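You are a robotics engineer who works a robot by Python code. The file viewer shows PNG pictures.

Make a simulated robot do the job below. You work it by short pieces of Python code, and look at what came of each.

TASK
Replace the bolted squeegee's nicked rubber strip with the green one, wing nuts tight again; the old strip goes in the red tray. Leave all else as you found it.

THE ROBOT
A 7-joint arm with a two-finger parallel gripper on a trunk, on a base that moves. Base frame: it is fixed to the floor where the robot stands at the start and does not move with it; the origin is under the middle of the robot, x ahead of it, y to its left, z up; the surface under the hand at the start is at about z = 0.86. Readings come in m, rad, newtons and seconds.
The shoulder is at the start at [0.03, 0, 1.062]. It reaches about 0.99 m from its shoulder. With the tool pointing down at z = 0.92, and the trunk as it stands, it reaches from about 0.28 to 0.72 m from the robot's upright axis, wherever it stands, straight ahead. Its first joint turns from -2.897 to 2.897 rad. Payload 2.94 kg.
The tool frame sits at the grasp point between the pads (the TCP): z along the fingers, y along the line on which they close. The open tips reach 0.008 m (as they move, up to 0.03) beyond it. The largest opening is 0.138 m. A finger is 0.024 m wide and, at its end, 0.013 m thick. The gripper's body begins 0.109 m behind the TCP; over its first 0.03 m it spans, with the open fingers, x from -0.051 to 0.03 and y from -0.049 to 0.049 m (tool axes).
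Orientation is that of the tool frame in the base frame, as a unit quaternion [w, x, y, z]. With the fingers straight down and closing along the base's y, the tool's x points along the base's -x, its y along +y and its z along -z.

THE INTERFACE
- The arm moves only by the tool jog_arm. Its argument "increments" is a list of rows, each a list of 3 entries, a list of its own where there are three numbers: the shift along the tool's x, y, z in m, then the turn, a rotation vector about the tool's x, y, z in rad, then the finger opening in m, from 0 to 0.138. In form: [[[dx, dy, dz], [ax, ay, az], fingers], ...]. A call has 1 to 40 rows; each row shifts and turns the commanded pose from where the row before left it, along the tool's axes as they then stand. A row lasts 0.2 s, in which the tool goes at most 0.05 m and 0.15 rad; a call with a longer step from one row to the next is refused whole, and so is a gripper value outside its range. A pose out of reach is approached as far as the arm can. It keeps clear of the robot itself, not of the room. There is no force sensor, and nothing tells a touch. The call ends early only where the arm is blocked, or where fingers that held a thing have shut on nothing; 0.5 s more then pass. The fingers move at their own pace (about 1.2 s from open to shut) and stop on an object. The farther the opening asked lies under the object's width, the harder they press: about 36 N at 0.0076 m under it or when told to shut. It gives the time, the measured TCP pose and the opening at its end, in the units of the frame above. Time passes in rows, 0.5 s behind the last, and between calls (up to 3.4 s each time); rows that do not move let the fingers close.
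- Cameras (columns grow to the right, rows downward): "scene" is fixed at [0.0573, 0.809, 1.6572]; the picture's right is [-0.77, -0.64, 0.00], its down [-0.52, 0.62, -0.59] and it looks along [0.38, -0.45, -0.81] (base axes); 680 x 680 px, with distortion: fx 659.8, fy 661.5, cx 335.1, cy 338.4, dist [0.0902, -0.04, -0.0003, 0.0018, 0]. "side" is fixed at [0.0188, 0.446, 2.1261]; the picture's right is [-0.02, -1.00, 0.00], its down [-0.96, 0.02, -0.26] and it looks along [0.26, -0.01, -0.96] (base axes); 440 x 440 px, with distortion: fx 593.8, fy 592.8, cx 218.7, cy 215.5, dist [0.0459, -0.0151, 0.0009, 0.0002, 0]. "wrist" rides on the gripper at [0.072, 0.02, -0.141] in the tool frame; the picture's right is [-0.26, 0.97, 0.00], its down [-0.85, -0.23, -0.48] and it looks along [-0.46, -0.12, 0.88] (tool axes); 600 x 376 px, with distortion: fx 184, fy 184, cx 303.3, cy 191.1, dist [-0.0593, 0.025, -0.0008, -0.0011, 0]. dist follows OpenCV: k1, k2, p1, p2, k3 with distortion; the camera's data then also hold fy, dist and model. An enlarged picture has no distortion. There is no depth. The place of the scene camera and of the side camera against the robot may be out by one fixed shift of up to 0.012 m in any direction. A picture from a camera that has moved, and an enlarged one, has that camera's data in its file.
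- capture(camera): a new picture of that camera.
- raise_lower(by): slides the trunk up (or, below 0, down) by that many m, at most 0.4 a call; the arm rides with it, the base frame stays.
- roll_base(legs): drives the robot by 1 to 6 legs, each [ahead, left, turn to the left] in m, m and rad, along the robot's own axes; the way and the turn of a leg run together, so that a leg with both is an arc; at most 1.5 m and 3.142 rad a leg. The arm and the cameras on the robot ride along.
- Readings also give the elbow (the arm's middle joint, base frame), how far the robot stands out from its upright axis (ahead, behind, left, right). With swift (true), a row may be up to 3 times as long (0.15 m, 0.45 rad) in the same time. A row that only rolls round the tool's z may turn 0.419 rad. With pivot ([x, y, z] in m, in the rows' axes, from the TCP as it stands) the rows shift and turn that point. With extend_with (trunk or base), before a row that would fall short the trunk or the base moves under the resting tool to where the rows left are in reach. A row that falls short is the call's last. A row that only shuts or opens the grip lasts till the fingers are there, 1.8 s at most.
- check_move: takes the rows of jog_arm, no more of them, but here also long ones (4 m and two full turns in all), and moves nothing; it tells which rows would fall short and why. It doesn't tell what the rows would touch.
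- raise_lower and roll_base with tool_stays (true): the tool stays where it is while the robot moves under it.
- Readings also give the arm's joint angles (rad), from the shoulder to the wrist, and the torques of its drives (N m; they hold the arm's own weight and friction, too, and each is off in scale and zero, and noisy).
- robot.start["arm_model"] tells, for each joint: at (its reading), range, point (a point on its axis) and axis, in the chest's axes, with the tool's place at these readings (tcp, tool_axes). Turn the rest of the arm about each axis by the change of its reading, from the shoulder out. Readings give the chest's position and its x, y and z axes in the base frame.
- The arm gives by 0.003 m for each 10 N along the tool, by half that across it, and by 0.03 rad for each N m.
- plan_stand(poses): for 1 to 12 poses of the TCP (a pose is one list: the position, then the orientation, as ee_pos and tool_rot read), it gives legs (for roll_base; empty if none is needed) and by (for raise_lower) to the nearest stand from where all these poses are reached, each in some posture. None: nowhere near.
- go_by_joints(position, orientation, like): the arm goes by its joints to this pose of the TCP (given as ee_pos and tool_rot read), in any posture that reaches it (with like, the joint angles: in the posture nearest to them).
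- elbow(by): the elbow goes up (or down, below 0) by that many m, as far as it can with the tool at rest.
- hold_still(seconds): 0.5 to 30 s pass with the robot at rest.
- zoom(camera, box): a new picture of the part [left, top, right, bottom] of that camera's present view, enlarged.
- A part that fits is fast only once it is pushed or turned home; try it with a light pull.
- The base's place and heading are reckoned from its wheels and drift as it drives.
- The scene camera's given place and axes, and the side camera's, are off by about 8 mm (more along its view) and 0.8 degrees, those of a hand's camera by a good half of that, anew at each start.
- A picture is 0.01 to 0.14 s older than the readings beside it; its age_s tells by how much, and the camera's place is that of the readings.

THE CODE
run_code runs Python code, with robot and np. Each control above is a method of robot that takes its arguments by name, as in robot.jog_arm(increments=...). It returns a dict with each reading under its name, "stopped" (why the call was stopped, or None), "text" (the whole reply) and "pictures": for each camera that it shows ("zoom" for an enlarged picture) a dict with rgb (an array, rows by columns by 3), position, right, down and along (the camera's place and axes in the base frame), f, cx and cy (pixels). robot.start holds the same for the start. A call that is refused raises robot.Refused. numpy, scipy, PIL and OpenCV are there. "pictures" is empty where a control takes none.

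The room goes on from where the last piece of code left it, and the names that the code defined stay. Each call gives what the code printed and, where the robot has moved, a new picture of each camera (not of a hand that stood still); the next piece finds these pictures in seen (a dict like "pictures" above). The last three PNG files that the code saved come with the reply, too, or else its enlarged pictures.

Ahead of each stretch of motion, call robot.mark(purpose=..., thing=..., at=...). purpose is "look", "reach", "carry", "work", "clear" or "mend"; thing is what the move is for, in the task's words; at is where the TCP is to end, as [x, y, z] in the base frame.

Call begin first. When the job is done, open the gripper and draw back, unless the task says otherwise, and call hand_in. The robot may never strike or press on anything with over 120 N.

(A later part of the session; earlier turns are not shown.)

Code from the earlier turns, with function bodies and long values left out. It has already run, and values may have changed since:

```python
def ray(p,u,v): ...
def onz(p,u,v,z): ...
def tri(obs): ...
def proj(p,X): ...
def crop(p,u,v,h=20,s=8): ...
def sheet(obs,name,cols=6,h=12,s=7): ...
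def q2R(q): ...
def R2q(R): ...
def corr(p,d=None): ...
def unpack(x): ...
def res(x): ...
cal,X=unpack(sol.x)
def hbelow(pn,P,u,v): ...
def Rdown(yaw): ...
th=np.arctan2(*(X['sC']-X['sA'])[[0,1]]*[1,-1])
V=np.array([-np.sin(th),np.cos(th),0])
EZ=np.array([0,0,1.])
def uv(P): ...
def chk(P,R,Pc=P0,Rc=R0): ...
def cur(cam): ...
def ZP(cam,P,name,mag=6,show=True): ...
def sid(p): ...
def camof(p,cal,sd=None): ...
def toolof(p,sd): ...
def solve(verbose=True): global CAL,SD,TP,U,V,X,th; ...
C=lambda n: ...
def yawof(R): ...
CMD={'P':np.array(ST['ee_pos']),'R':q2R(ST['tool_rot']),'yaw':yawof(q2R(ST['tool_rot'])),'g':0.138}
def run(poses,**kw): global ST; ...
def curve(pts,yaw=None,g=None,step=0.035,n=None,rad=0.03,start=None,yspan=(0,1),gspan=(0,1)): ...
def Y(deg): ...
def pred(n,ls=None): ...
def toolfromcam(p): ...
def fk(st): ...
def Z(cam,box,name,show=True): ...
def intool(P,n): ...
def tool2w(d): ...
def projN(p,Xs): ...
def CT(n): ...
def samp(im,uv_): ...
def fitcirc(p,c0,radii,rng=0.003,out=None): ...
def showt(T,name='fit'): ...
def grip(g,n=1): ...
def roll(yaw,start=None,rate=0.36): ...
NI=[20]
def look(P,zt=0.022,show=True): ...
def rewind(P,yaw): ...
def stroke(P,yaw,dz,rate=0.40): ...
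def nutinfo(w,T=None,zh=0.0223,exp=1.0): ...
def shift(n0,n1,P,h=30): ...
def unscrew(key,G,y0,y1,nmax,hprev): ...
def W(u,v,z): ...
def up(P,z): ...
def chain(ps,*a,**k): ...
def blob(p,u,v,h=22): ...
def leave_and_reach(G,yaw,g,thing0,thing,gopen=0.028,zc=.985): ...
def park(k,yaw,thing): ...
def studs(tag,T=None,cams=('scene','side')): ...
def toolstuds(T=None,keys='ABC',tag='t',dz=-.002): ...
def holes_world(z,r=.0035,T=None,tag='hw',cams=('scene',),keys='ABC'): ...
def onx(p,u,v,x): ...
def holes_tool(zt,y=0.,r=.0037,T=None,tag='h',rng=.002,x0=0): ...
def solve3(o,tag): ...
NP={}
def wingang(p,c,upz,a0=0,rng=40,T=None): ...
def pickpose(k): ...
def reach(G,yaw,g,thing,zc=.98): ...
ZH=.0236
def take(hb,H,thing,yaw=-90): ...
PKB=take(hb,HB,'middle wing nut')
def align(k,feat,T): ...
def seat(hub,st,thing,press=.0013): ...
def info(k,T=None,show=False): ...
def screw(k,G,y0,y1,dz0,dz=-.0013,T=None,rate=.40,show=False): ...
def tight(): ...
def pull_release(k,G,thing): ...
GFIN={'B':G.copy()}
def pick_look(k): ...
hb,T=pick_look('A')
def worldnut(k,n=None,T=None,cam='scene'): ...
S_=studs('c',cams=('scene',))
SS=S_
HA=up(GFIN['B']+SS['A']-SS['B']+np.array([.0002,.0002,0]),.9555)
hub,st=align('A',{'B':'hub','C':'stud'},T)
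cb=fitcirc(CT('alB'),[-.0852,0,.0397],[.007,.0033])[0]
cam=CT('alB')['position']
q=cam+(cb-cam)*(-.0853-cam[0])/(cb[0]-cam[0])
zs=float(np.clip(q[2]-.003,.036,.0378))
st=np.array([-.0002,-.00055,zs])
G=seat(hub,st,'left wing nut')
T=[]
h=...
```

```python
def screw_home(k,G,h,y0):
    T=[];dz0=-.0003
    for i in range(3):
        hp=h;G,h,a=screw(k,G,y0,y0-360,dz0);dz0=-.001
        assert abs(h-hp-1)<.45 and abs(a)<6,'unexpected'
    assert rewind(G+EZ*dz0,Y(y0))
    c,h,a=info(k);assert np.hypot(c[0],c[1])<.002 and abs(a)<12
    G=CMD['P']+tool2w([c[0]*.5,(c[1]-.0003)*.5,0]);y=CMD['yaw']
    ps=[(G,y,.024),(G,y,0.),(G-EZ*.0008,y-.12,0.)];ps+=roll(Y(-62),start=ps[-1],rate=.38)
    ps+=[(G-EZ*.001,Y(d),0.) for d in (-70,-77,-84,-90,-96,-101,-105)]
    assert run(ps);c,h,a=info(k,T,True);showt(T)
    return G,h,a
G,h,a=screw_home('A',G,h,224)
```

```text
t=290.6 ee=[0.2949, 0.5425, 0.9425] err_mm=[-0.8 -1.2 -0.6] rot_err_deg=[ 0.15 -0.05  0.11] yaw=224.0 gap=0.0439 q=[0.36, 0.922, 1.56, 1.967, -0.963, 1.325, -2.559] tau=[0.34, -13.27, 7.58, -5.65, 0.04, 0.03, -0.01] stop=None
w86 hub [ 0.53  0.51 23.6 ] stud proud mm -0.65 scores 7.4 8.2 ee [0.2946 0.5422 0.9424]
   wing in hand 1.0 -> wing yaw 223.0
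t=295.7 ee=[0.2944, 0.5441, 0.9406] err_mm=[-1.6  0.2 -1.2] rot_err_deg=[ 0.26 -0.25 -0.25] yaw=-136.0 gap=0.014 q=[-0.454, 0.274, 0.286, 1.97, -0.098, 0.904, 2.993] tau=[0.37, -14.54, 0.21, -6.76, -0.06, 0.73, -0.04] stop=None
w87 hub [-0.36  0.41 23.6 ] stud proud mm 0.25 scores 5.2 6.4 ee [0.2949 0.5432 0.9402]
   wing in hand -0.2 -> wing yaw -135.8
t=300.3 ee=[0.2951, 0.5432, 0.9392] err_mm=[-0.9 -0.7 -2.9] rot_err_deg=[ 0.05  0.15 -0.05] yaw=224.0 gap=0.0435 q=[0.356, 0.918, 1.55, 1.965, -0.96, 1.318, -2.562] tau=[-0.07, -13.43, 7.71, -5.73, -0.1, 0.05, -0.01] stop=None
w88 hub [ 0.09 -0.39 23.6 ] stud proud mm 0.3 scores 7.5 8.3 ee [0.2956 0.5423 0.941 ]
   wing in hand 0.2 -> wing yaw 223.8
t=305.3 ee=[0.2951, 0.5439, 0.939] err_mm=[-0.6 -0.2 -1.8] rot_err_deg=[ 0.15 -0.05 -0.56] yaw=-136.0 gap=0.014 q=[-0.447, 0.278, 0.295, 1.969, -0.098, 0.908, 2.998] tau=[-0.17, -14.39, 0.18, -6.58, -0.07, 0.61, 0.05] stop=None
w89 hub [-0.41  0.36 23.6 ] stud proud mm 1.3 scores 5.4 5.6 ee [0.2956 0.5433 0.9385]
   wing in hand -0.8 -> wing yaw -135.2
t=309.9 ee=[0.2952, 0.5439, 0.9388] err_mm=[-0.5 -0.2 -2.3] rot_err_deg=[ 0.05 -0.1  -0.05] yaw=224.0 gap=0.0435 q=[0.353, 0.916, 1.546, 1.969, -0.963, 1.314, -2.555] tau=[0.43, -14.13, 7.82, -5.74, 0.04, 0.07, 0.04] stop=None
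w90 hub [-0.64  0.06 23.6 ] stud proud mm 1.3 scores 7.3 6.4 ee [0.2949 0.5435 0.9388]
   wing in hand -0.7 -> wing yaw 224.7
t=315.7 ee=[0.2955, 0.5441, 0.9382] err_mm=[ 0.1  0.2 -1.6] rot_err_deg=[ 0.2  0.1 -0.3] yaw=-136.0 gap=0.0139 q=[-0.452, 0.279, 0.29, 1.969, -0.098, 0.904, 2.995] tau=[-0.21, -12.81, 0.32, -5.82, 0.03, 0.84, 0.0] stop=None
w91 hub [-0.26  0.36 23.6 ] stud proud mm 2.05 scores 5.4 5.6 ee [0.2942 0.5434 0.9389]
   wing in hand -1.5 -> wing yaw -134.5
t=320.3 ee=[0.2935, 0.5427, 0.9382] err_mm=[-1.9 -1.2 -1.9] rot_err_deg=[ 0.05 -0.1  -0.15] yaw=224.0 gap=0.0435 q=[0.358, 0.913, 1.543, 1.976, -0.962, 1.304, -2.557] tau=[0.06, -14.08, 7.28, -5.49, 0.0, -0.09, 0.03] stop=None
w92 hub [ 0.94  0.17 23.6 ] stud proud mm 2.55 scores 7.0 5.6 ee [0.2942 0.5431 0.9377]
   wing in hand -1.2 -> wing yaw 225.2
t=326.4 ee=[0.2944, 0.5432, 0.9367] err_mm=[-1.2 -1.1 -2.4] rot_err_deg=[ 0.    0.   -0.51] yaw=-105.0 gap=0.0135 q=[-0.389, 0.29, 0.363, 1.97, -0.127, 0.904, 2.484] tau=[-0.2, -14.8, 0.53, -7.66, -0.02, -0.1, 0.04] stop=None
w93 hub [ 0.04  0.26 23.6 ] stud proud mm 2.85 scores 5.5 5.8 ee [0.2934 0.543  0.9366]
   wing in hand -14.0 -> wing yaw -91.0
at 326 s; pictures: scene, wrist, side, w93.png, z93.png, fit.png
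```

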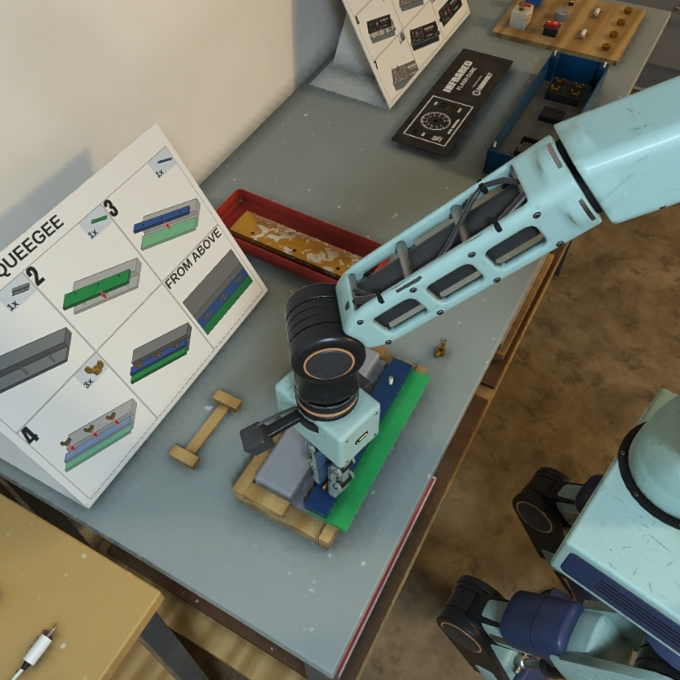

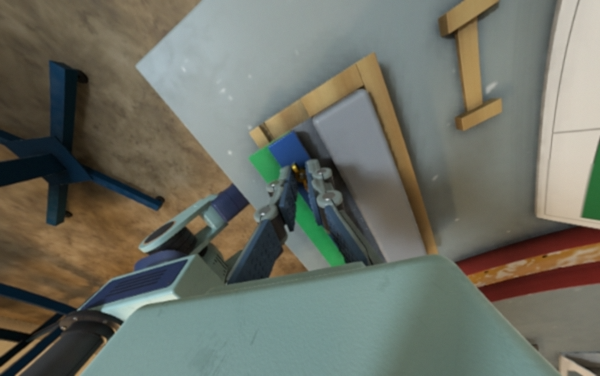

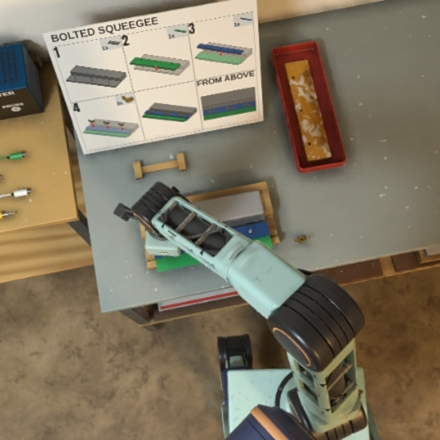

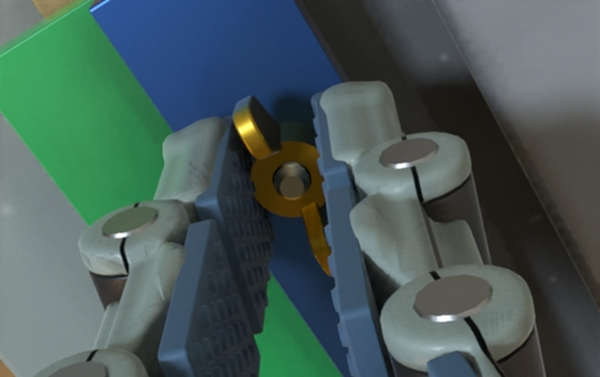

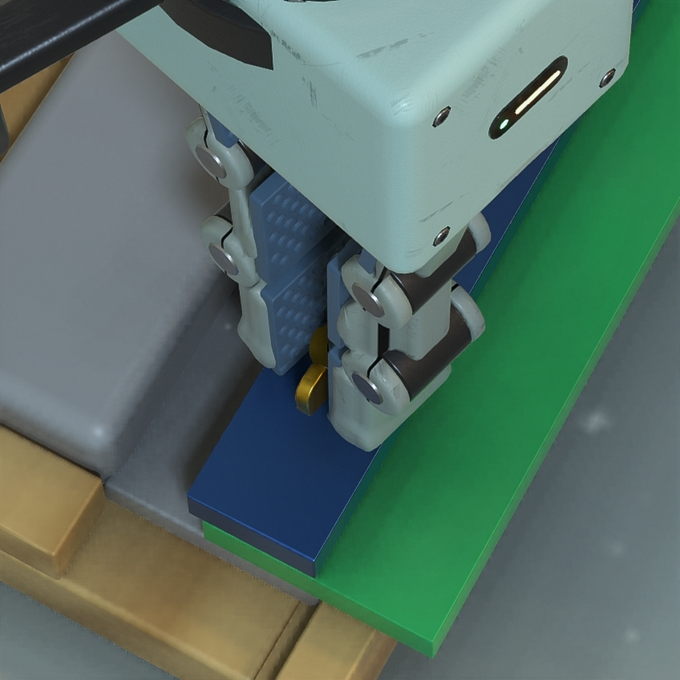

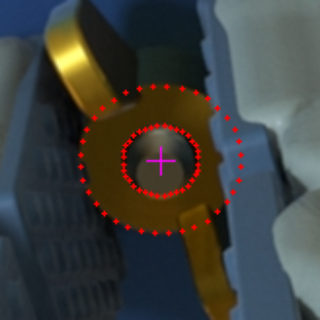

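```python
T=[];z0=f'z{NI[0]}';run(curve([CMD['P']],yaw=Y(-118),n=3));c,h,a=info('A',T,True);wingang(CT(f'w{NI[0]}'),c,-1,T=T);showt(T)
z1=f'z{NI[0]}'
print(shift(z0,z1,SS['A']+V*.014+EZ*.003,10),shift(z0,z1,X['b2'],25))
```

```text
t=327.2 ee=[0.2943, 0.543, 0.9367] err_mm=[-1.3 -1.3 -2.4] rot_err_deg=[-0.07  0.09  0.03] yaw=-118.0 gap=0.0134 q=[-0.422, 0.284, 0.323, 1.97, -0.112, 0.904, 2.684] tau=[-0.21, -15.04, 0.32, -7.7, 0.12, -0.14, 0.17] stop=None
w94 hub [ 0.19  0.24 23.6 ] stud proud mm 2.9 scores 5.3 6.0 ee [0.2944 0.5425 0.9374]
   wing in hand -20.8 -> wing yaw -97.2
(np.float64(-5.75), np.float64(-3.0), 0.96) (np.float64(0.0), np.float64(0.0), 1.0)
at 327 s; pictures: scene, wrist, side, w94.png, z94.png, fit.png
```

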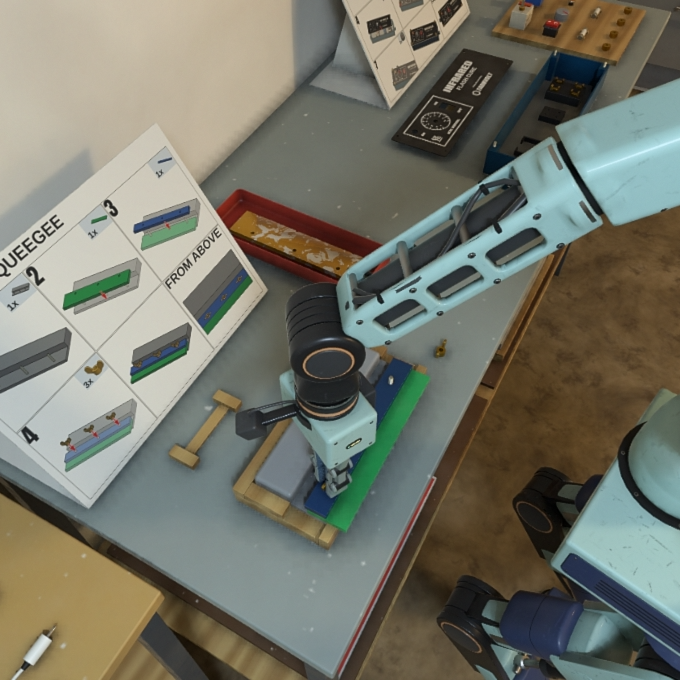

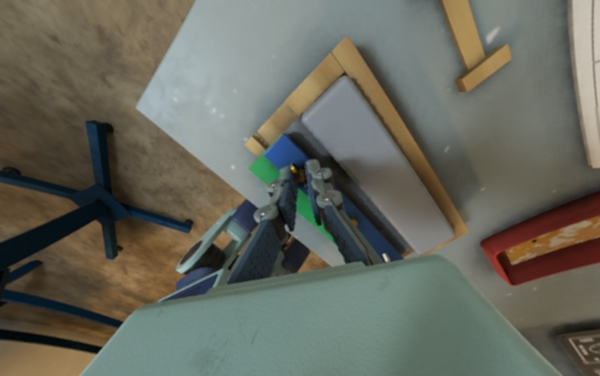

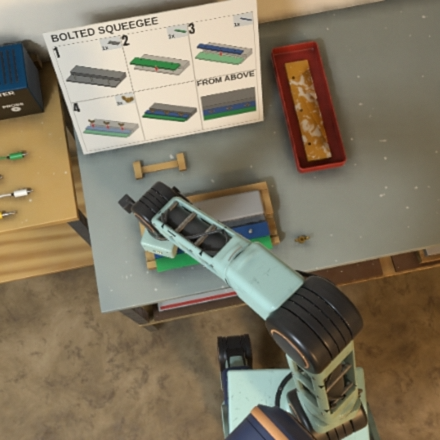

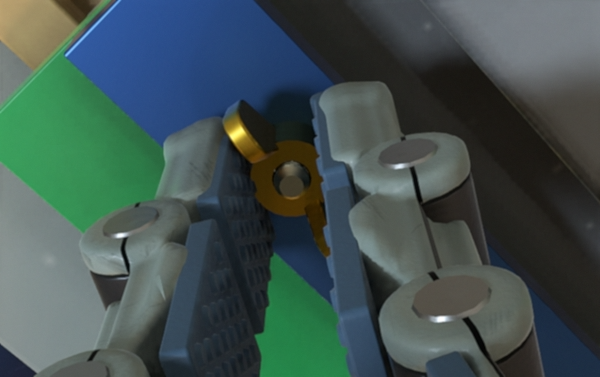

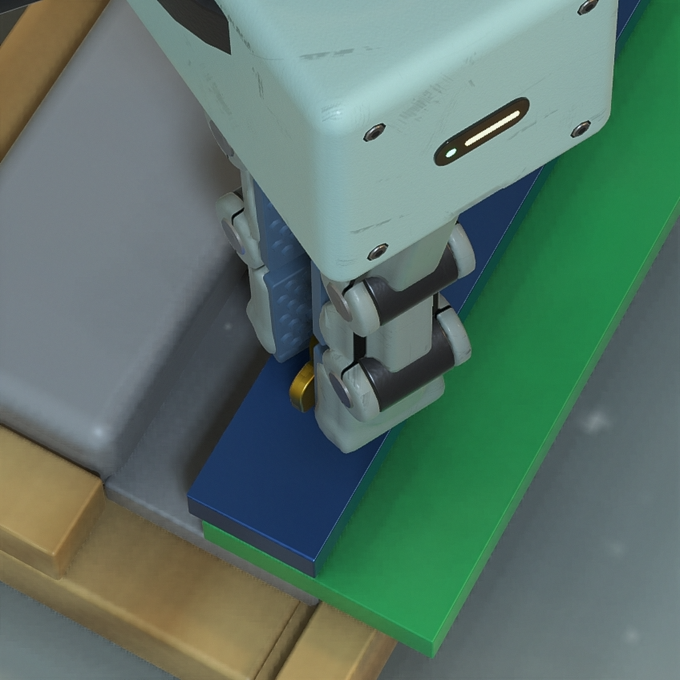

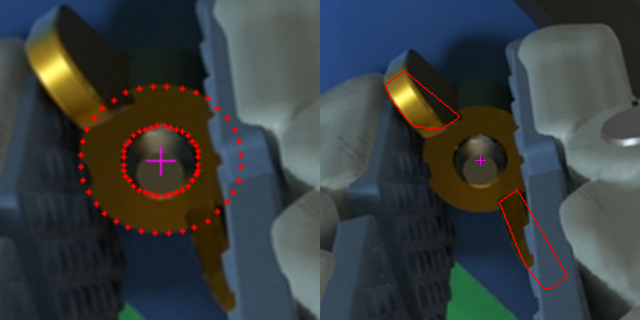

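```python
T=[];z0=f'z{NI[0]}';run(curve([CMD['P']],yaw=Y(-125),n=2));c,h,a=info('A',T,True);wingang(CT(f'w{NI[0]}'),c,-1,T=T);showt(T)
z1=f'z{NI[0]}'
print(shift(z0,z1,SS['A']+V*.014+EZ*.003,10),shift(z0,z1,X['b2'],25))
```

```text
t=328.0 ee=[0.2942, 0.5431, 0.9367] err_mm=[-1.4 -1.2 -2.4] rot_err_deg=[ 0.03  0.16 -0.06] yaw=-125.0 gap=0.0134 q=[-0.443, 0.283, 0.3, 1.97, -0.103, 0.902, 2.801] tau=[-0.03, -14.27, 0.19, -8.03, 0.1, 0.15, 0.24] stop=None
w95 hub [ 0.17  0.24 23.6 ] stud proud mm 3.0 scores 5.3 5.9 ee [0.2932 0.5411 0.9376]
   wing in hand -21.3 -> wing yaw -103.7
(np.float64(-7.25), np.float64(-3.0), 0.95) (np.float64(0.0), np.float64(0.0), 1.0)
at 328 s; pictures: scene, wrist, side, w95.png, z95.png, fit.png
```

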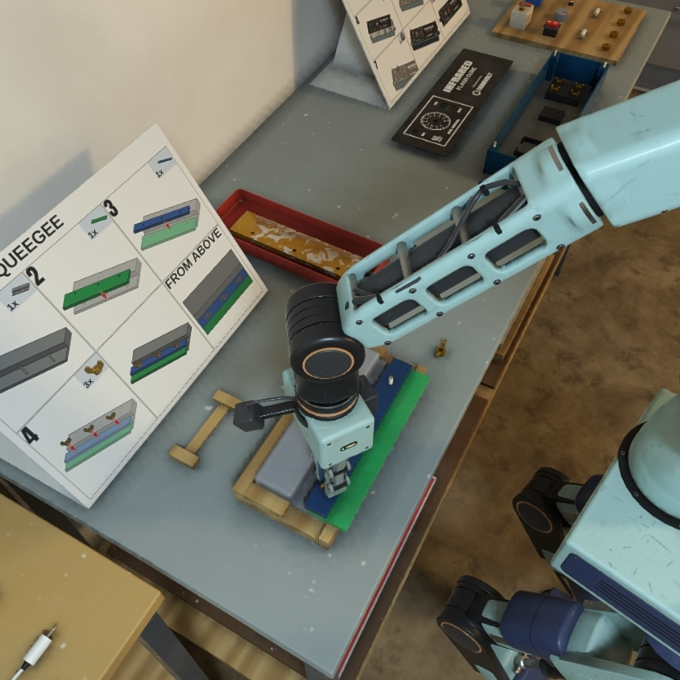

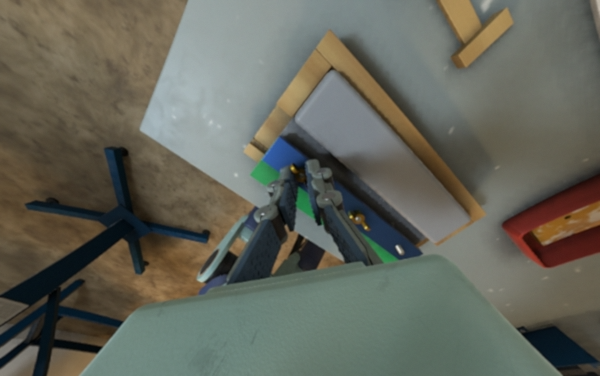

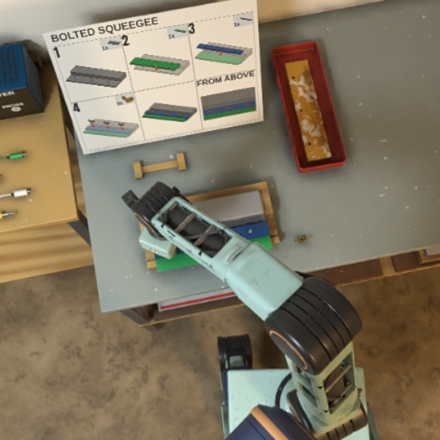

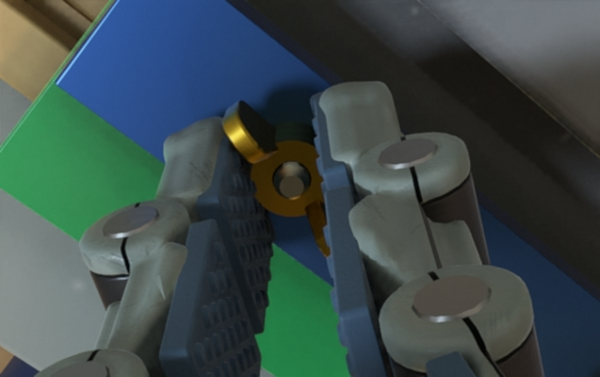

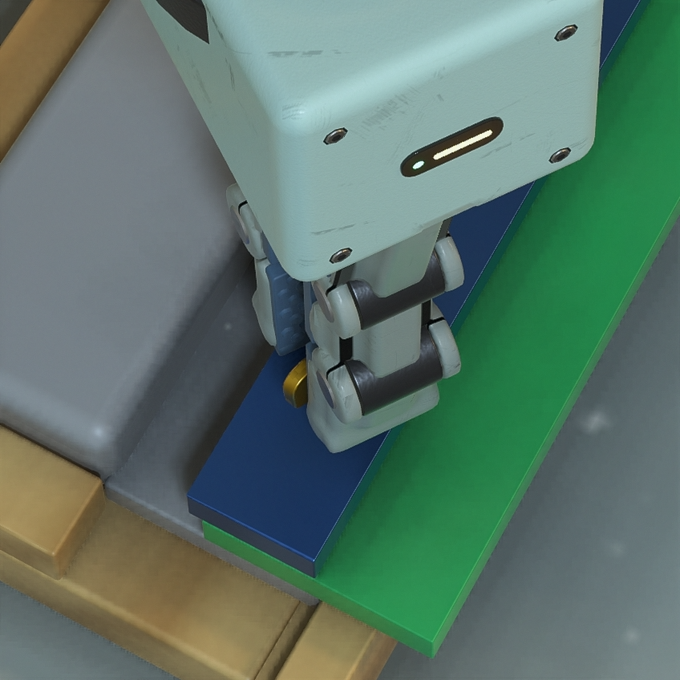

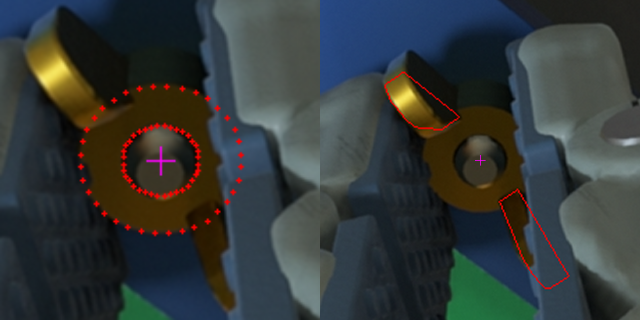

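```python
GFIN['A']=G.copy()
run(curve([G+EZ*.0010],n=2));c,h,a=info('A');assert h>2.5
robot.mark(purpose='clear',thing='left wing nut',at=(CMD['P']+EZ*.03).tolist())
run([(CMD['P'],CMD['yaw'],.040)])
T=[];c,h,a=info('A',T,True);print(wingang(CT(f'w{NI[0]}'),c,-1,a0=-25,T=T));showt(T)
```

```text
t=329.1 ee=[0.2952, 0.5434, 0.9386] err_mm=[-0.4 -0.9 -2.5] rot_err_deg=[ 0.29  0.19 -0.16] yaw=-125.0 gap=0.0134 q=[-0.438, 0.279, 0.3, 1.969, -0.094, 0.906, 2.796] tau=[-0.07, -16.95, 0.96, -9.77, -0.05, 0.15, 0.1] stop=None
w96 hub [ 0.11  0.28 23.6 ] stud proud mm 2.95 scores 5.2 5.8 ee [0.2941 0.5422 0.9388]
   wing in hand -21.3 -> wing yaw -103.7
t=330.4 ee=[0.2948, 0.5449, 0.9386] err_mm=[-0.8  0.6 -2.5] rot_err_deg=[-0.03 -0.16 -0.32] yaw=-125.0 gap=0.0404 q=[-0.447, 0.281, 0.298, 1.967, -0.106, 0.908, 2.81] tau=[-0.28, -14.28, 0.54, -7.69, -0.1, -0.06, 0.05] stop=None
w97 hub [ 0.64  0.69 23.6 ] stud proud mm -6.25 scores 6.1 5.1 ee [0.2953 0.5425 0.94  ]
   wing in hand -20.8 -> wing yaw -104.2
-20.7525065363006
at 330 s; pictures: scene, wrist, side, w97.png, z97.png, fit.png
```

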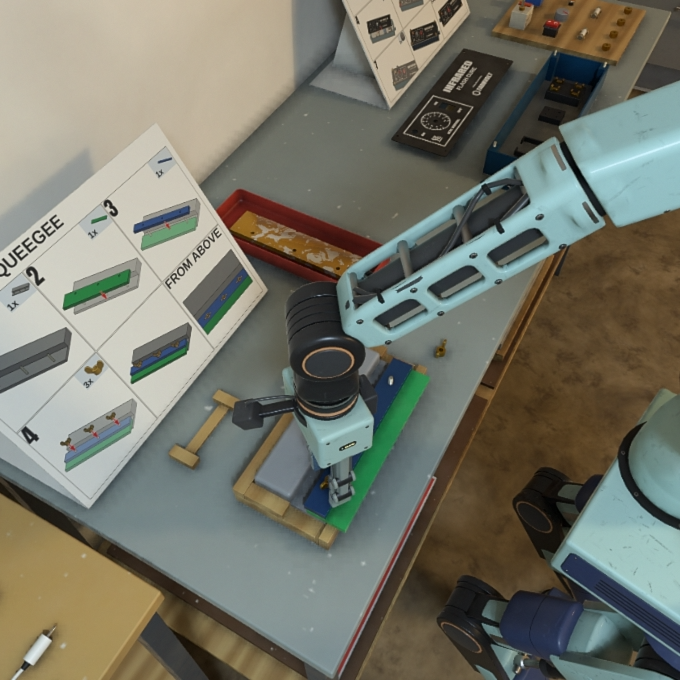

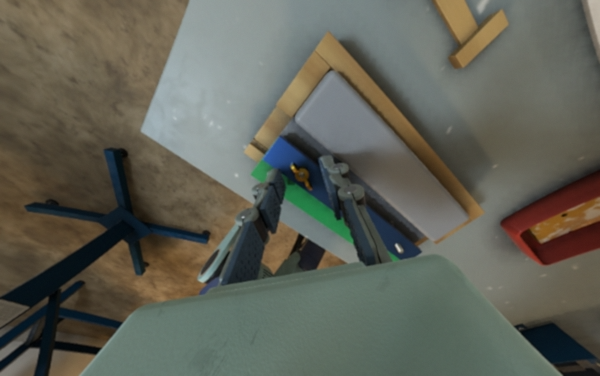

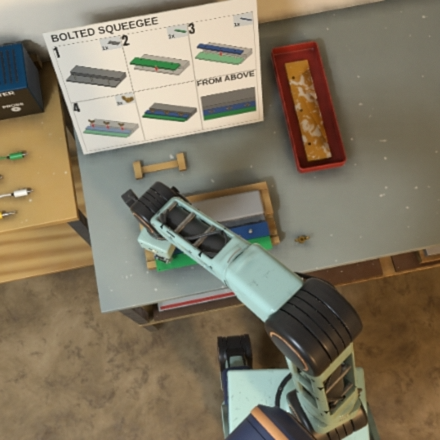

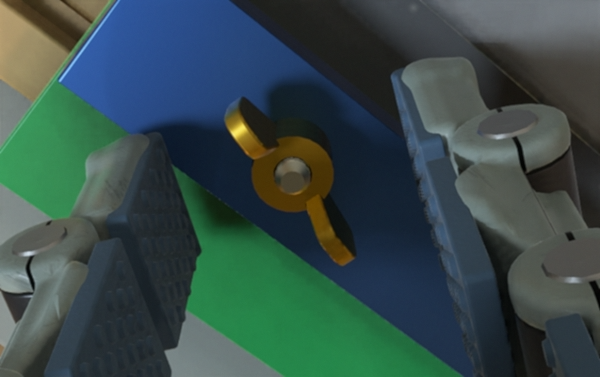

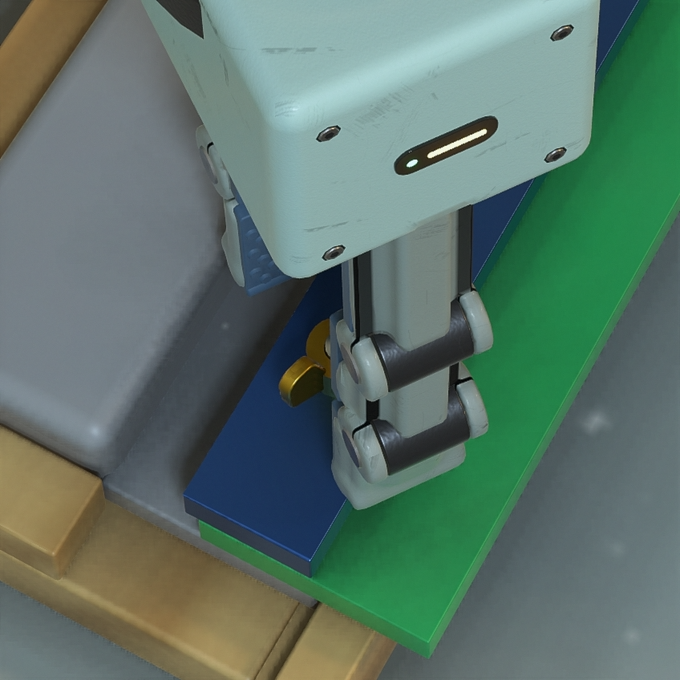

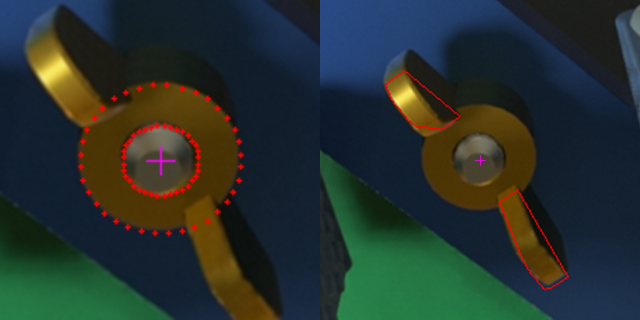

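```python
reach(PKB+NP['C']-NP['B'],Y(-90),.030,'right wing nut')
hb,T=pick_look('C')
worldnut('A','z7');cA=worldnut('A',T=T);cB=worldnut('B',T=T)
S_=studs('c',cams=('scene',))
SS={'A':up(cA,.9155),'B':up(cB,.9155),'C':up(2*cB-cA,.9155)};print(uv(SS['C']))
if np.linalg.norm(S_['C']-SS['C'])<.0004: SS['C']=S_['C']
assert np.hypot(hb[0],hb[1])<.0025
HC=up(GFIN['B']+SS['C']-W(.3883,.3952,0)+np.array([.0008,0,0]),.9555)
PKC=take(hb,HC,'right wing nut')
hub,st=align('C',{'B':'hub','A':'hub'},T);showt(T[2:])
```

```text
t=334.3 ee=[0.3169, 0.2618, 0.8917] err_mm=[-2.3 -0.5 -1. ] rot_err_deg=[ 0.25 -0.06 -0.11] yaw=-90.0 gap=0.0298 q=[0.019, 0.173, -0.002, 2.278, 0.005, 0.689, 1.37] tau=[0.0, -11.65, -0.18, -6.41, -0.03, -0.11, 0.04] stop=None
hub [ 0.36 -1.69 23.6 ] 0.7470366999295114
A z7 [0.3885 0.4812 0.9123] wing vs bar 0.0
A fAscene [0.3886 0.4811 0.9123] wing vs bar -13.5
B fBscene [0.3887 0.3958 0.9123] wing vs bar 1.3
A [array([0.3884, 0.481 , 0.9155])]
B [array([0.3885, 0.3958, 0.9155])]
C [array([0.3886, 0.3106, 0.9155])]
[0.3887 0.3105 0.9155]
t=335.1 ee=[0.3157, 0.2631, 0.8892] err_mm=[-1.6  0.9 -3.5] rot_err_deg=[ 0.25 -0.06 -0.11] yaw=-90.0 gap=0.0139 q=[0.019, 0.169, -0.002, 2.286, 0.005, 0.684, 1.368] tau=[-0.03, -12.04, -0.08, -7.04, -0.01, 0.07, 0.04] stop=None
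t=337.6 ee=[0.3261, 0.3762, 0.9542] err_mm=[-2.  -0.8 -1.3] rot_err_deg=[-0.09  0.07 -0.18] yaw=-90.0 gap=0.0139 q=[-0.157, 0.117, 0.148, 2.124, -0.023, 0.904, 1.716] tau=[0.2, -12.29, -0.16, -7.64, 0.02, 0.04, -0.04] stop=None
hub [-0.23  0.13 23.6 ] stud [-0.45 -2.49 30.63] zs guess 0.03670000000000004 wing 0.7 | scene: hub-stud (u,v) [0.45 1.27 7.02]
at 338 s; pictures: scene, wrist, side, w99.png, z99.png, fit.png
```

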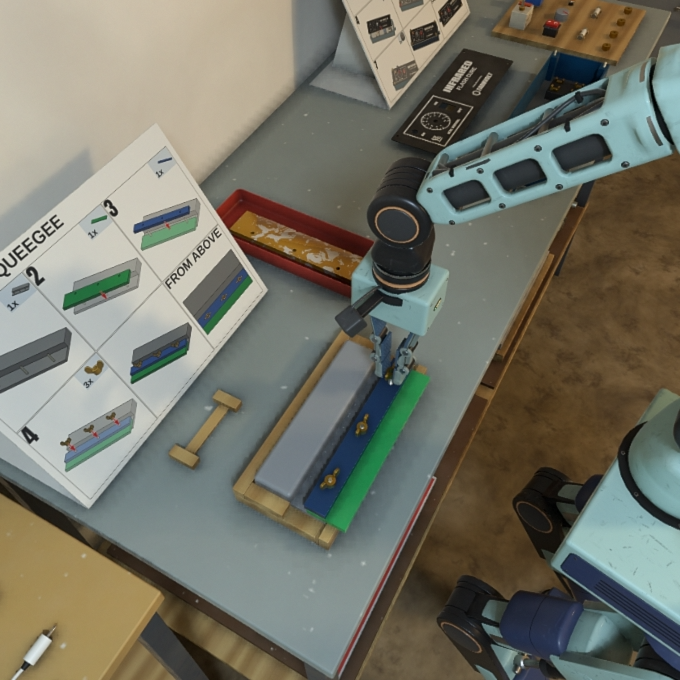

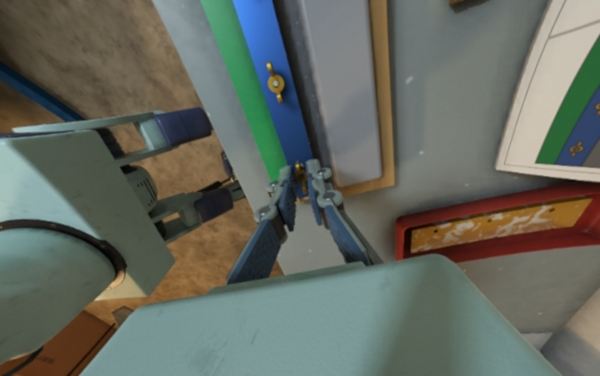

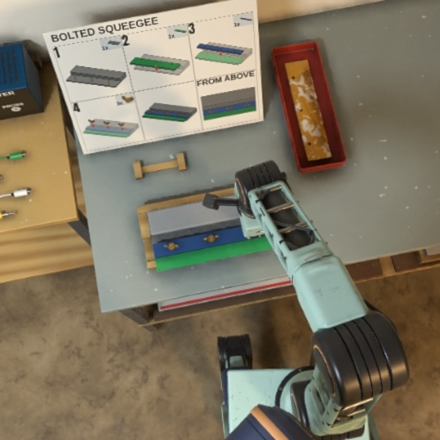

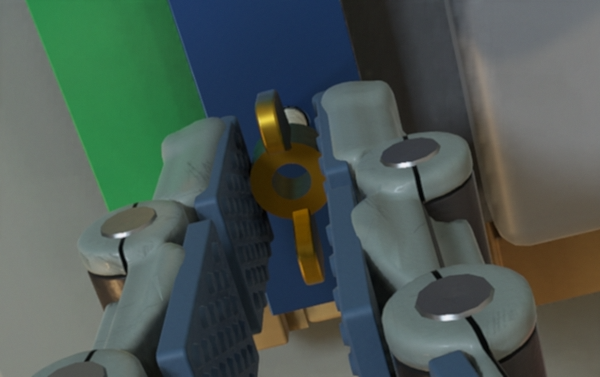

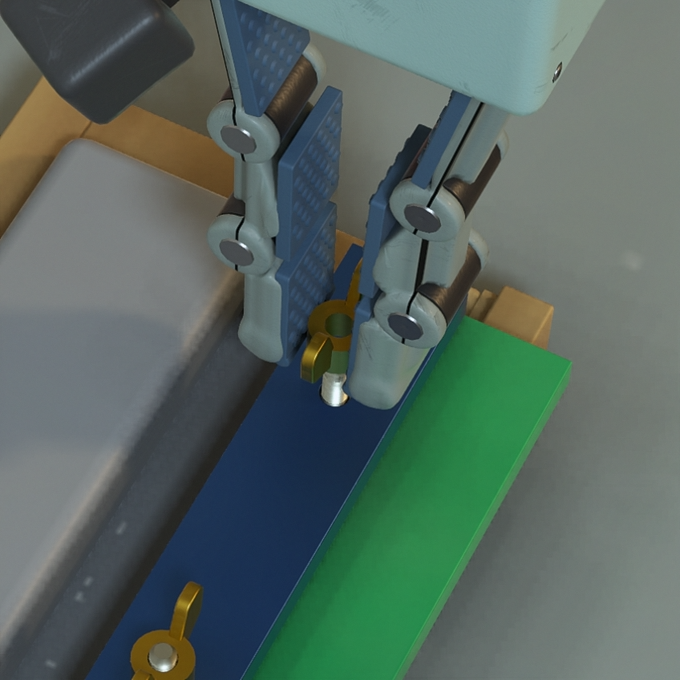

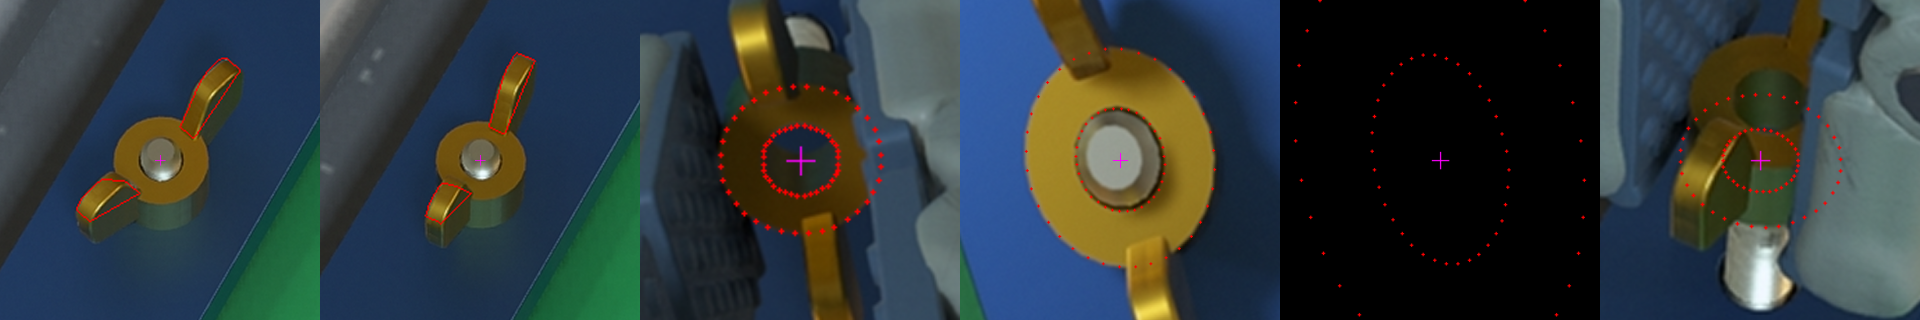

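```python
cb=fitcirc(CT('alB'),[.0852,0,.0403],[.007,.0033])[0];print('hub B',cb*1e3)
cw=fitcirc(C('z99'),up(SS['C'],.9155+.0373-ZH),[.007,.0033])[0];d=uv(cw-SS['C']);print('scene hub-stud',d*1e3)
e1=np.array([cb[0]-.08517,cb[1]])-hub[:2];e2=-np.array([d[1],d[0]]);print(e1*1e3,e2*1e3)
assert np.linalg.norm(e1-e2)<.0008
st=np.r_[hub[:2]+(e1+e2)/2,.0373]
G=seat(hub,st,'right wing nut')
T=[];c,h,a=info('C',T)
if h>-2.5:
    run(roll(Y(-154),rate=.3));c,h,a=info('C',T,True)
showt(T)
```

```text
hub B [85.09 -0.11 40.3 ]
scene hub-stud [ 0.7156 -0.4771 13.6927]
[ 0.15 -0.24] [ 0.4771 -0.7156]
t=338.9 ee=[0.3255, 0.3768, 0.9404] err_mm=[-2.2 -0.3 -1.1] rot_err_deg=[-0.09  0.07 -0.18] yaw=-90.0 gap=0.0139 q=[-0.159, 0.14, 0.147, 2.145, -0.028, 0.862, 1.719] tau=[0.77, -12.39, -0.26, -7.51, -0.07, -0.06, -0.05] stop=None
w100 hub [-0.26  0.13 23.6 ] stud proud mm -1.0 scores 5.8 6.8 ee [0.3256 0.3753 0.9404]
   wing in hand 0.7 -> wing yaw -90.7
t=340.2 ee=[0.3258, 0.3768, 0.9402] err_mm=[-1.9 -0.3 -1.3] rot_err_deg=[ 0.04  0.25 -0.41] yaw=-154.0 gap=0.0139 q=[-0.26, 0.14, 0.037, 2.143, -0.003, 0.862, 2.819] tau=[0.1, -12.06, -0.77, -8.66, -0.19, -0.65, 0.02] stop=None
w101 hub [-0.23  0.13 23.6 ] stud proud mm -0.65 scores 6.6 6.4 ee [0.3262 0.3749 0.9388]
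   wing in hand 0.7 -> wing yaw -154.7
at 340 s; pictures: scene, wrist, side, w101.png, z101.png, fit.png
```

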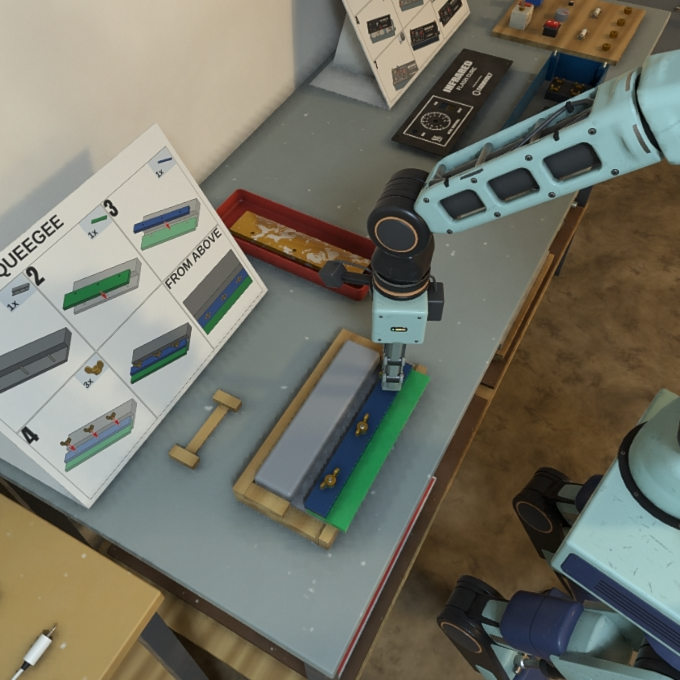

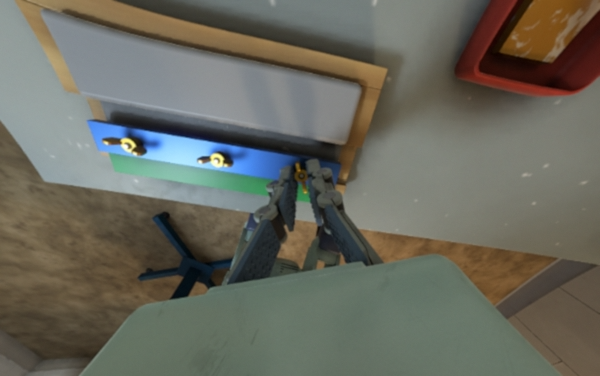

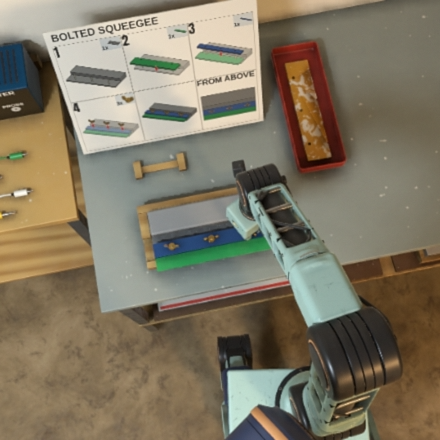

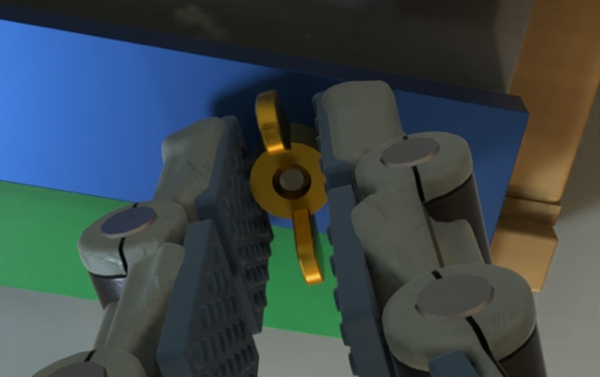

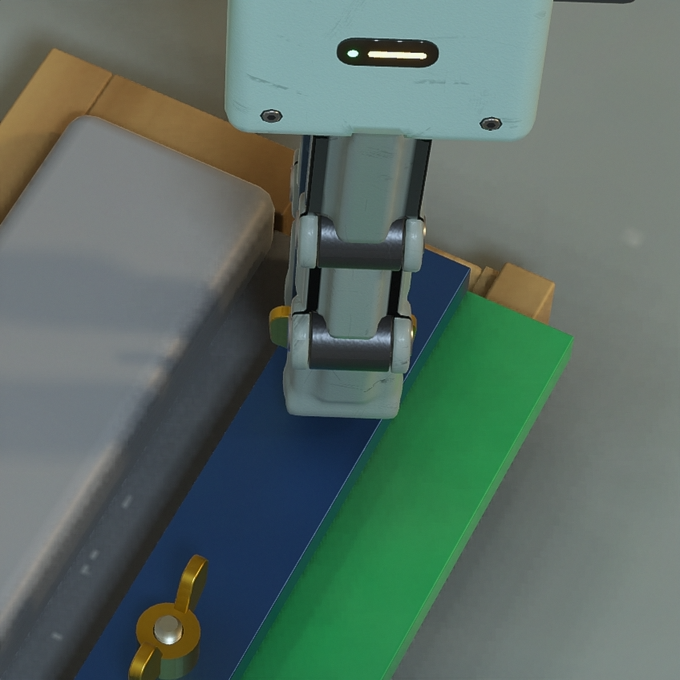

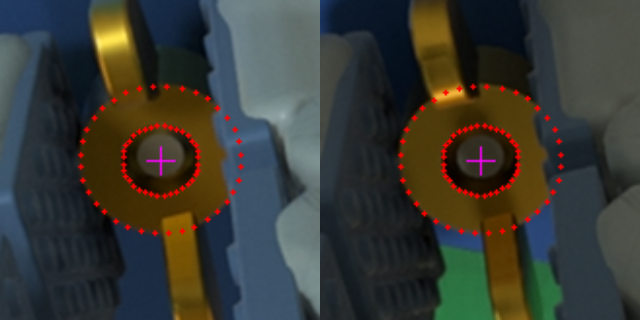

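```python
def screw_home(k,G,h,y0):
    T=[];dz0=-.0003
    for i in range(3):
        hp=h;G,h,a=screw(k,G,y0,y0-360,dz0);dz0=-.001
        assert abs(h-hp-1)<.45 and abs(a)<6,'unexpected'
    assert rewind(G+EZ*dz0,Y(y0))
    c,h,a=info(k);assert np.hypot(c[0],c[1])<.002 and abs(a)<12
    G=CMD['P']+tool2w([c[0]*.5,(c[1]-.0003)*.5,0]);y=CMD['yaw']
    ps=[(G,y,.024),(G,y,0.),(G-EZ*.0008,y-.12,0.)];ps+=roll(Y(-62),start=ps[-1],rate=.38)
    ps+=[(G-EZ*.001,Y(d),0.) for d in (-70,-78,-86,-94,-101,-108,-114,-120,-125)]
    assert run(ps);c,h,a=info(k,T,True);showt(T)
    return G,h,a
G,h,a=screw_home('C',G-EZ*.0005,h,205)
```

```text
t=345.2 ee=[0.3254, 0.377, 0.94] err_mm=[-2.3 -0.1 -2. ] rot_err_deg=[-0.03  0.11 -0.13] yaw=205.0 gap=0.0439 q=[0.82, 0.379, 1.292, 2.143, -0.456, 0.944, -3.021] tau=[-0.14, -8.7, 2.51, -7.13, -0.02, -0.08, 0.04] stop=None
w102 hub [-0.15  0.28 23.6 ] stud proud mm -0.55 scores 7.5 6.8 ee [0.3277 0.3769 0.9396]
   wing in hand 0.2 -> wing yaw 204.8
t=350.2 ee=[0.3254, 0.3762, 0.9394] err_mm=[-2.2 -0.9 -1.3] rot_err_deg=[-0.25  0.04 -0.49] yaw=-155.0 gap=0.0142 q=[-0.045, 0.143, 0.271, 2.145, -0.052, 0.862, 2.887] tau=[-0.24, -12.24, 0.65, -9.02, 0.47, -0.7, 0.03] stop=None
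w103 hub [ 0.19  0.15 23.6 ] stud proud mm 0.4 scores 6.4 6.2 ee [0.325  0.3755 0.9386]
   wing in hand -0.8 -> wing yaw -154.2
t=354.8 ee=[0.3257, 0.3764, 0.9396] err_mm=[-1.9 -0.7 -1.4] rot_err_deg=[-0.07 -0.14 -0.13] yaw=205.0 gap=0.0438 q=[0.883, 0.501, 1.419, 2.147, -0.602, 1.005, -2.883] tau=[0.43, -8.37, 3.72, -7.24, -0.15, 0.04, -0.03] stop=None
w104 hub [-0.26 -0.21 23.6 ] stud proud mm 0.5 scores 7.3 6.3 ee [0.3258 0.3754 0.9391]
   wing in hand -0.7 -> wing yaw 205.7
t=360.2 ee=[0.3256, 0.3761, 0.9377] err_mm=[-1.8 -1.1 -2. ] rot_err_deg=[ 0.03 -0.11 -0.39] yaw=-155.0 gap=0.0142 q=[0.07, 0.148, 0.393, 2.154, -0.073, 0.85, 2.901] tau=[-0.13, -11.56, 0.09, -7.77, -0.2, 0.01, 0.02] stop=None
w105 hub [-0.24  0.17 23.6 ] stud proud mm 1.55 scores 6.5 5.6 ee [0.3255 0.3754 0.9372]
   wing in hand -1.2 -> wing yaw -153.8
t=364.8 ee=[0.3262, 0.3779, 0.937] err_mm=[-1.2  0.7 -3. ] rot_err_deg=[-0.18 -0.18  0.12] yaw=205.0 gap=0.044 q=[0.899, 0.567, 1.471, 2.149, -0.674, 1.042, -2.817] tau=[-0.22, -9.56, 4.42, -7.04, -0.02, -0.03, -0.04] stop=None
w106 hub [-0.77 -0.81 23.6 ] stud proud mm 1.3 scores 7.3 5.4 ee [0.3262 0.3747 0.939 ]
   wing in hand -0.8 -> wing yaw 205.8
t=369.9 ee=[0.325, 0.3775, 0.9365] err_mm=[-1.7  0.  -2.2] rot_err_deg=[-0.14  0.07 -0.35] yaw=-155.0 gap=0.014 q=[0.061, 0.154, 0.387, 2.149, -0.08, 0.855, 2.909] tau=[-0.14, -11.36, 0.05, -7.65, 0.0, 0.07, 0.03] stop=None
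w107 hub [-0.86  0.15 23.6 ] stud proud mm 2.1 scores 6.2 5.9 ee [0.3247 0.3763 0.9377]
   wing in hand -1.8 -> wing yaw -153.2
Traceback (most recent call last):
  File "code72", line 14, in <module>
    G,h,a=screw_home('C',G-EZ*.0005,h,205)
          ~~~~~~~~~~^^^^^^^^^^^^^^^^^^^^^^
  File "code72", line 6, in screw_home
    assert abs(h-hp-1)<.45 and abs(a)<6,'unexpected'
           ^^^^^^^^^^^^^^^^^^^^^^^^^^^^
AssertionError: unexpected
at 370 s; pictures: scene, wrist, side, 873_zoom.png, 876_zoom.png, 878_zoom.png
```

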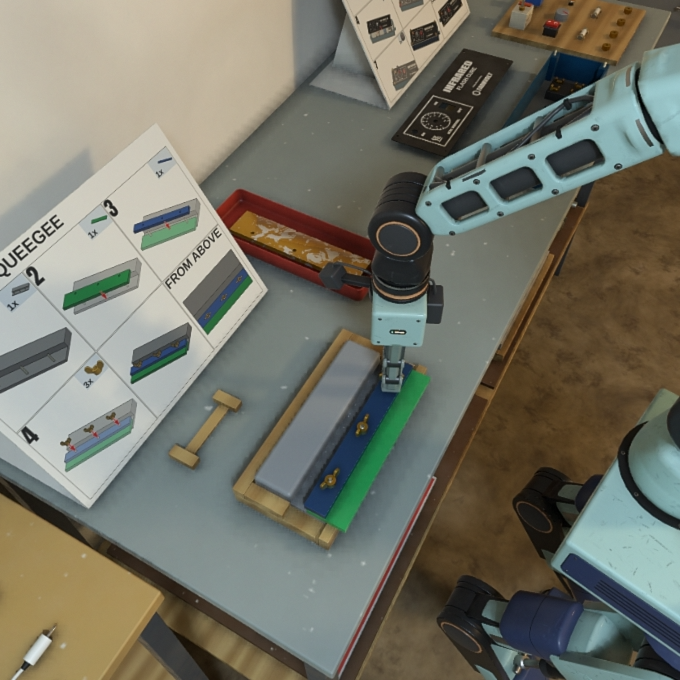

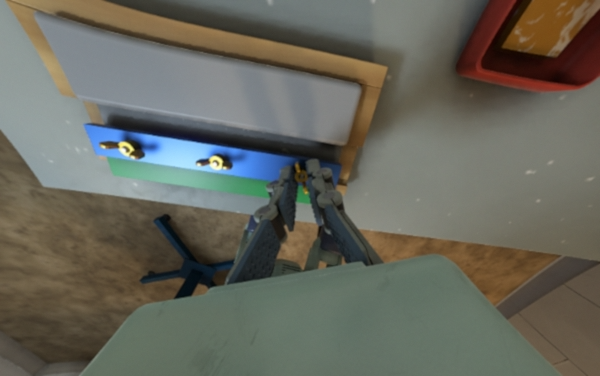

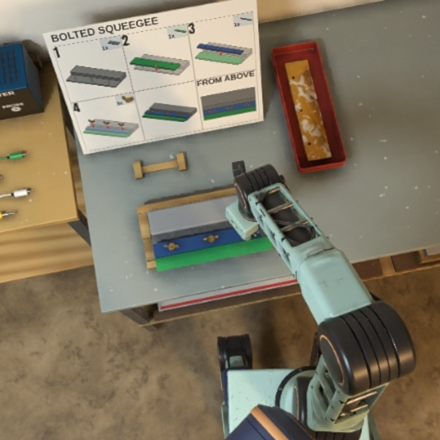

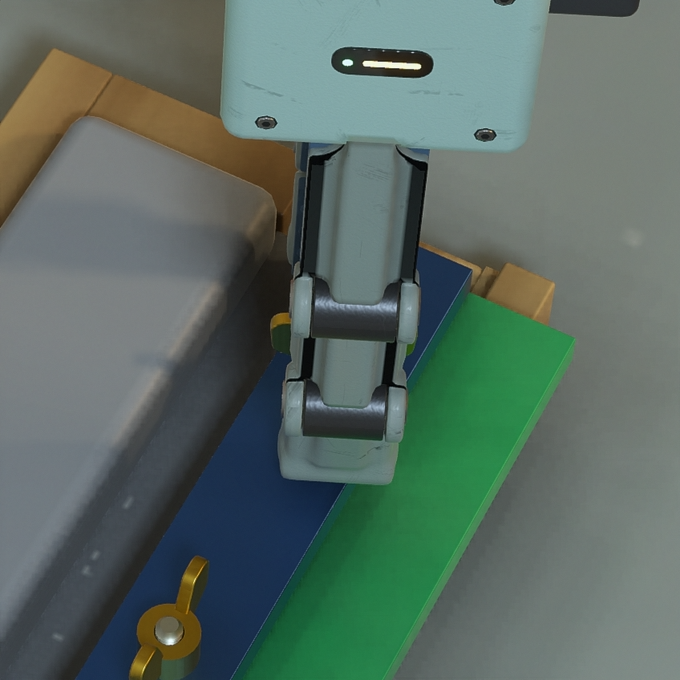

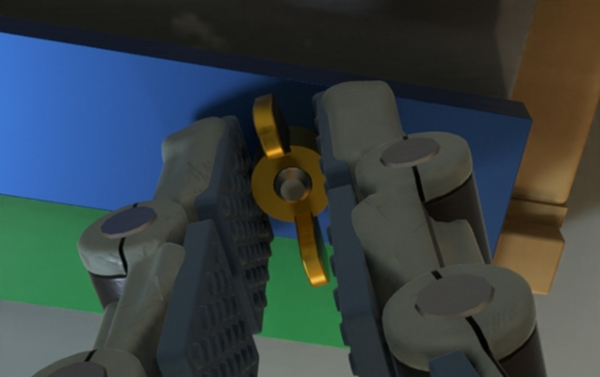

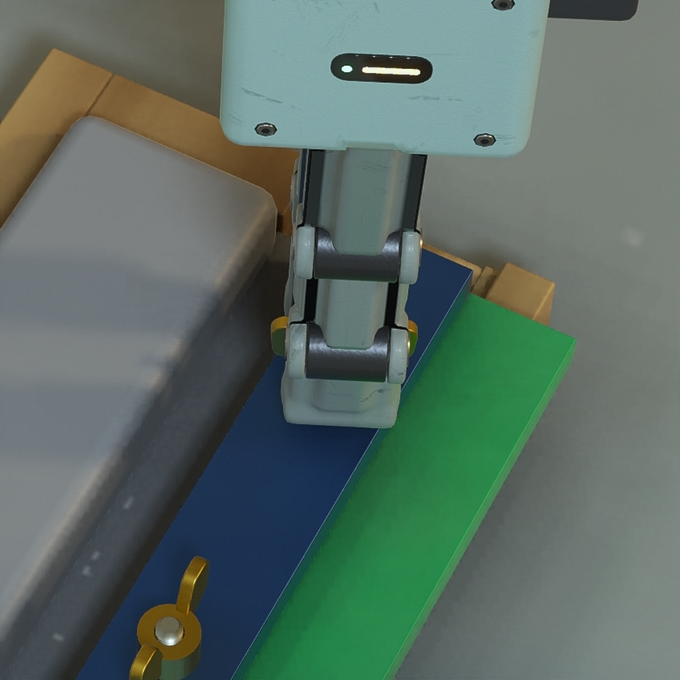

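```python
G=CMD['P']+EZ*.0013
assert rewind(G-EZ*.001,Y(206))
c,h,a=info('C');assert np.hypot(c[0],c[1])<.002 and abs(a)<12
G=CMD['P']+tool2w([c[0]*.5,(c[1]-.0003)*.5,0]);y=CMD['yaw']
ps=[(G,y,.024),(G,y,0.),(G-EZ*.0008,y-.12,0.)];ps+=roll(Y(-62),start=ps[-1],rate=.38)
ps+=[(G-EZ*.001,Y(d),0.) for d in (-70,-78,-86,-94,-101,-108,-114,-120,-125)]
T=[];assert run(ps);c,h,a=info('C',T,True);showt(T)
```

```text
t=374.6 ee=[0.3247, 0.3771, 0.936] err_mm=[-2.  -0.4 -3. ] rot_err_deg=[-0.18 -0.18 -0.19] yaw=206.0 gap=0.044 q=[0.899, 0.592, 1.484, 2.152, -0.698, 1.051, -2.808] tau=[-0.49, -10.16, 4.53, -6.5, 0.06, -0.07, 0.05] stop=None
w108 hub [-0.64 -0.   23.6 ] stud proud mm 2.25 scores 7.2 5.3 ee [0.3254 0.3763 0.9366]
   wing in hand -0.7 -> wing yaw 206.7
t=380.8 ee=[0.3255, 0.377, 0.9354] err_mm=[-0.9 -0.4 -2.6] rot_err_deg=[ 0.12 -0.19  0.1 ] yaw=-125.0 gap=0.0132 q=[0.12, 0.154, 0.447, 2.157, -0.087, 0.843, 2.384] tau=[0.07, -11.54, -0.09, -6.05, -0.06, 0.61, 0.21] stop=None
w109 hub [-0.9   0.15 23.6 ] stud proud mm 3.0 scores 5.7 6.6 ee [0.3246 0.3756 0.9352]
   wing in hand -21.0 -> wing yaw -104.0
at 381 s; pictures: scene, wrist, side, w109.png, z109.png, fit.png
```

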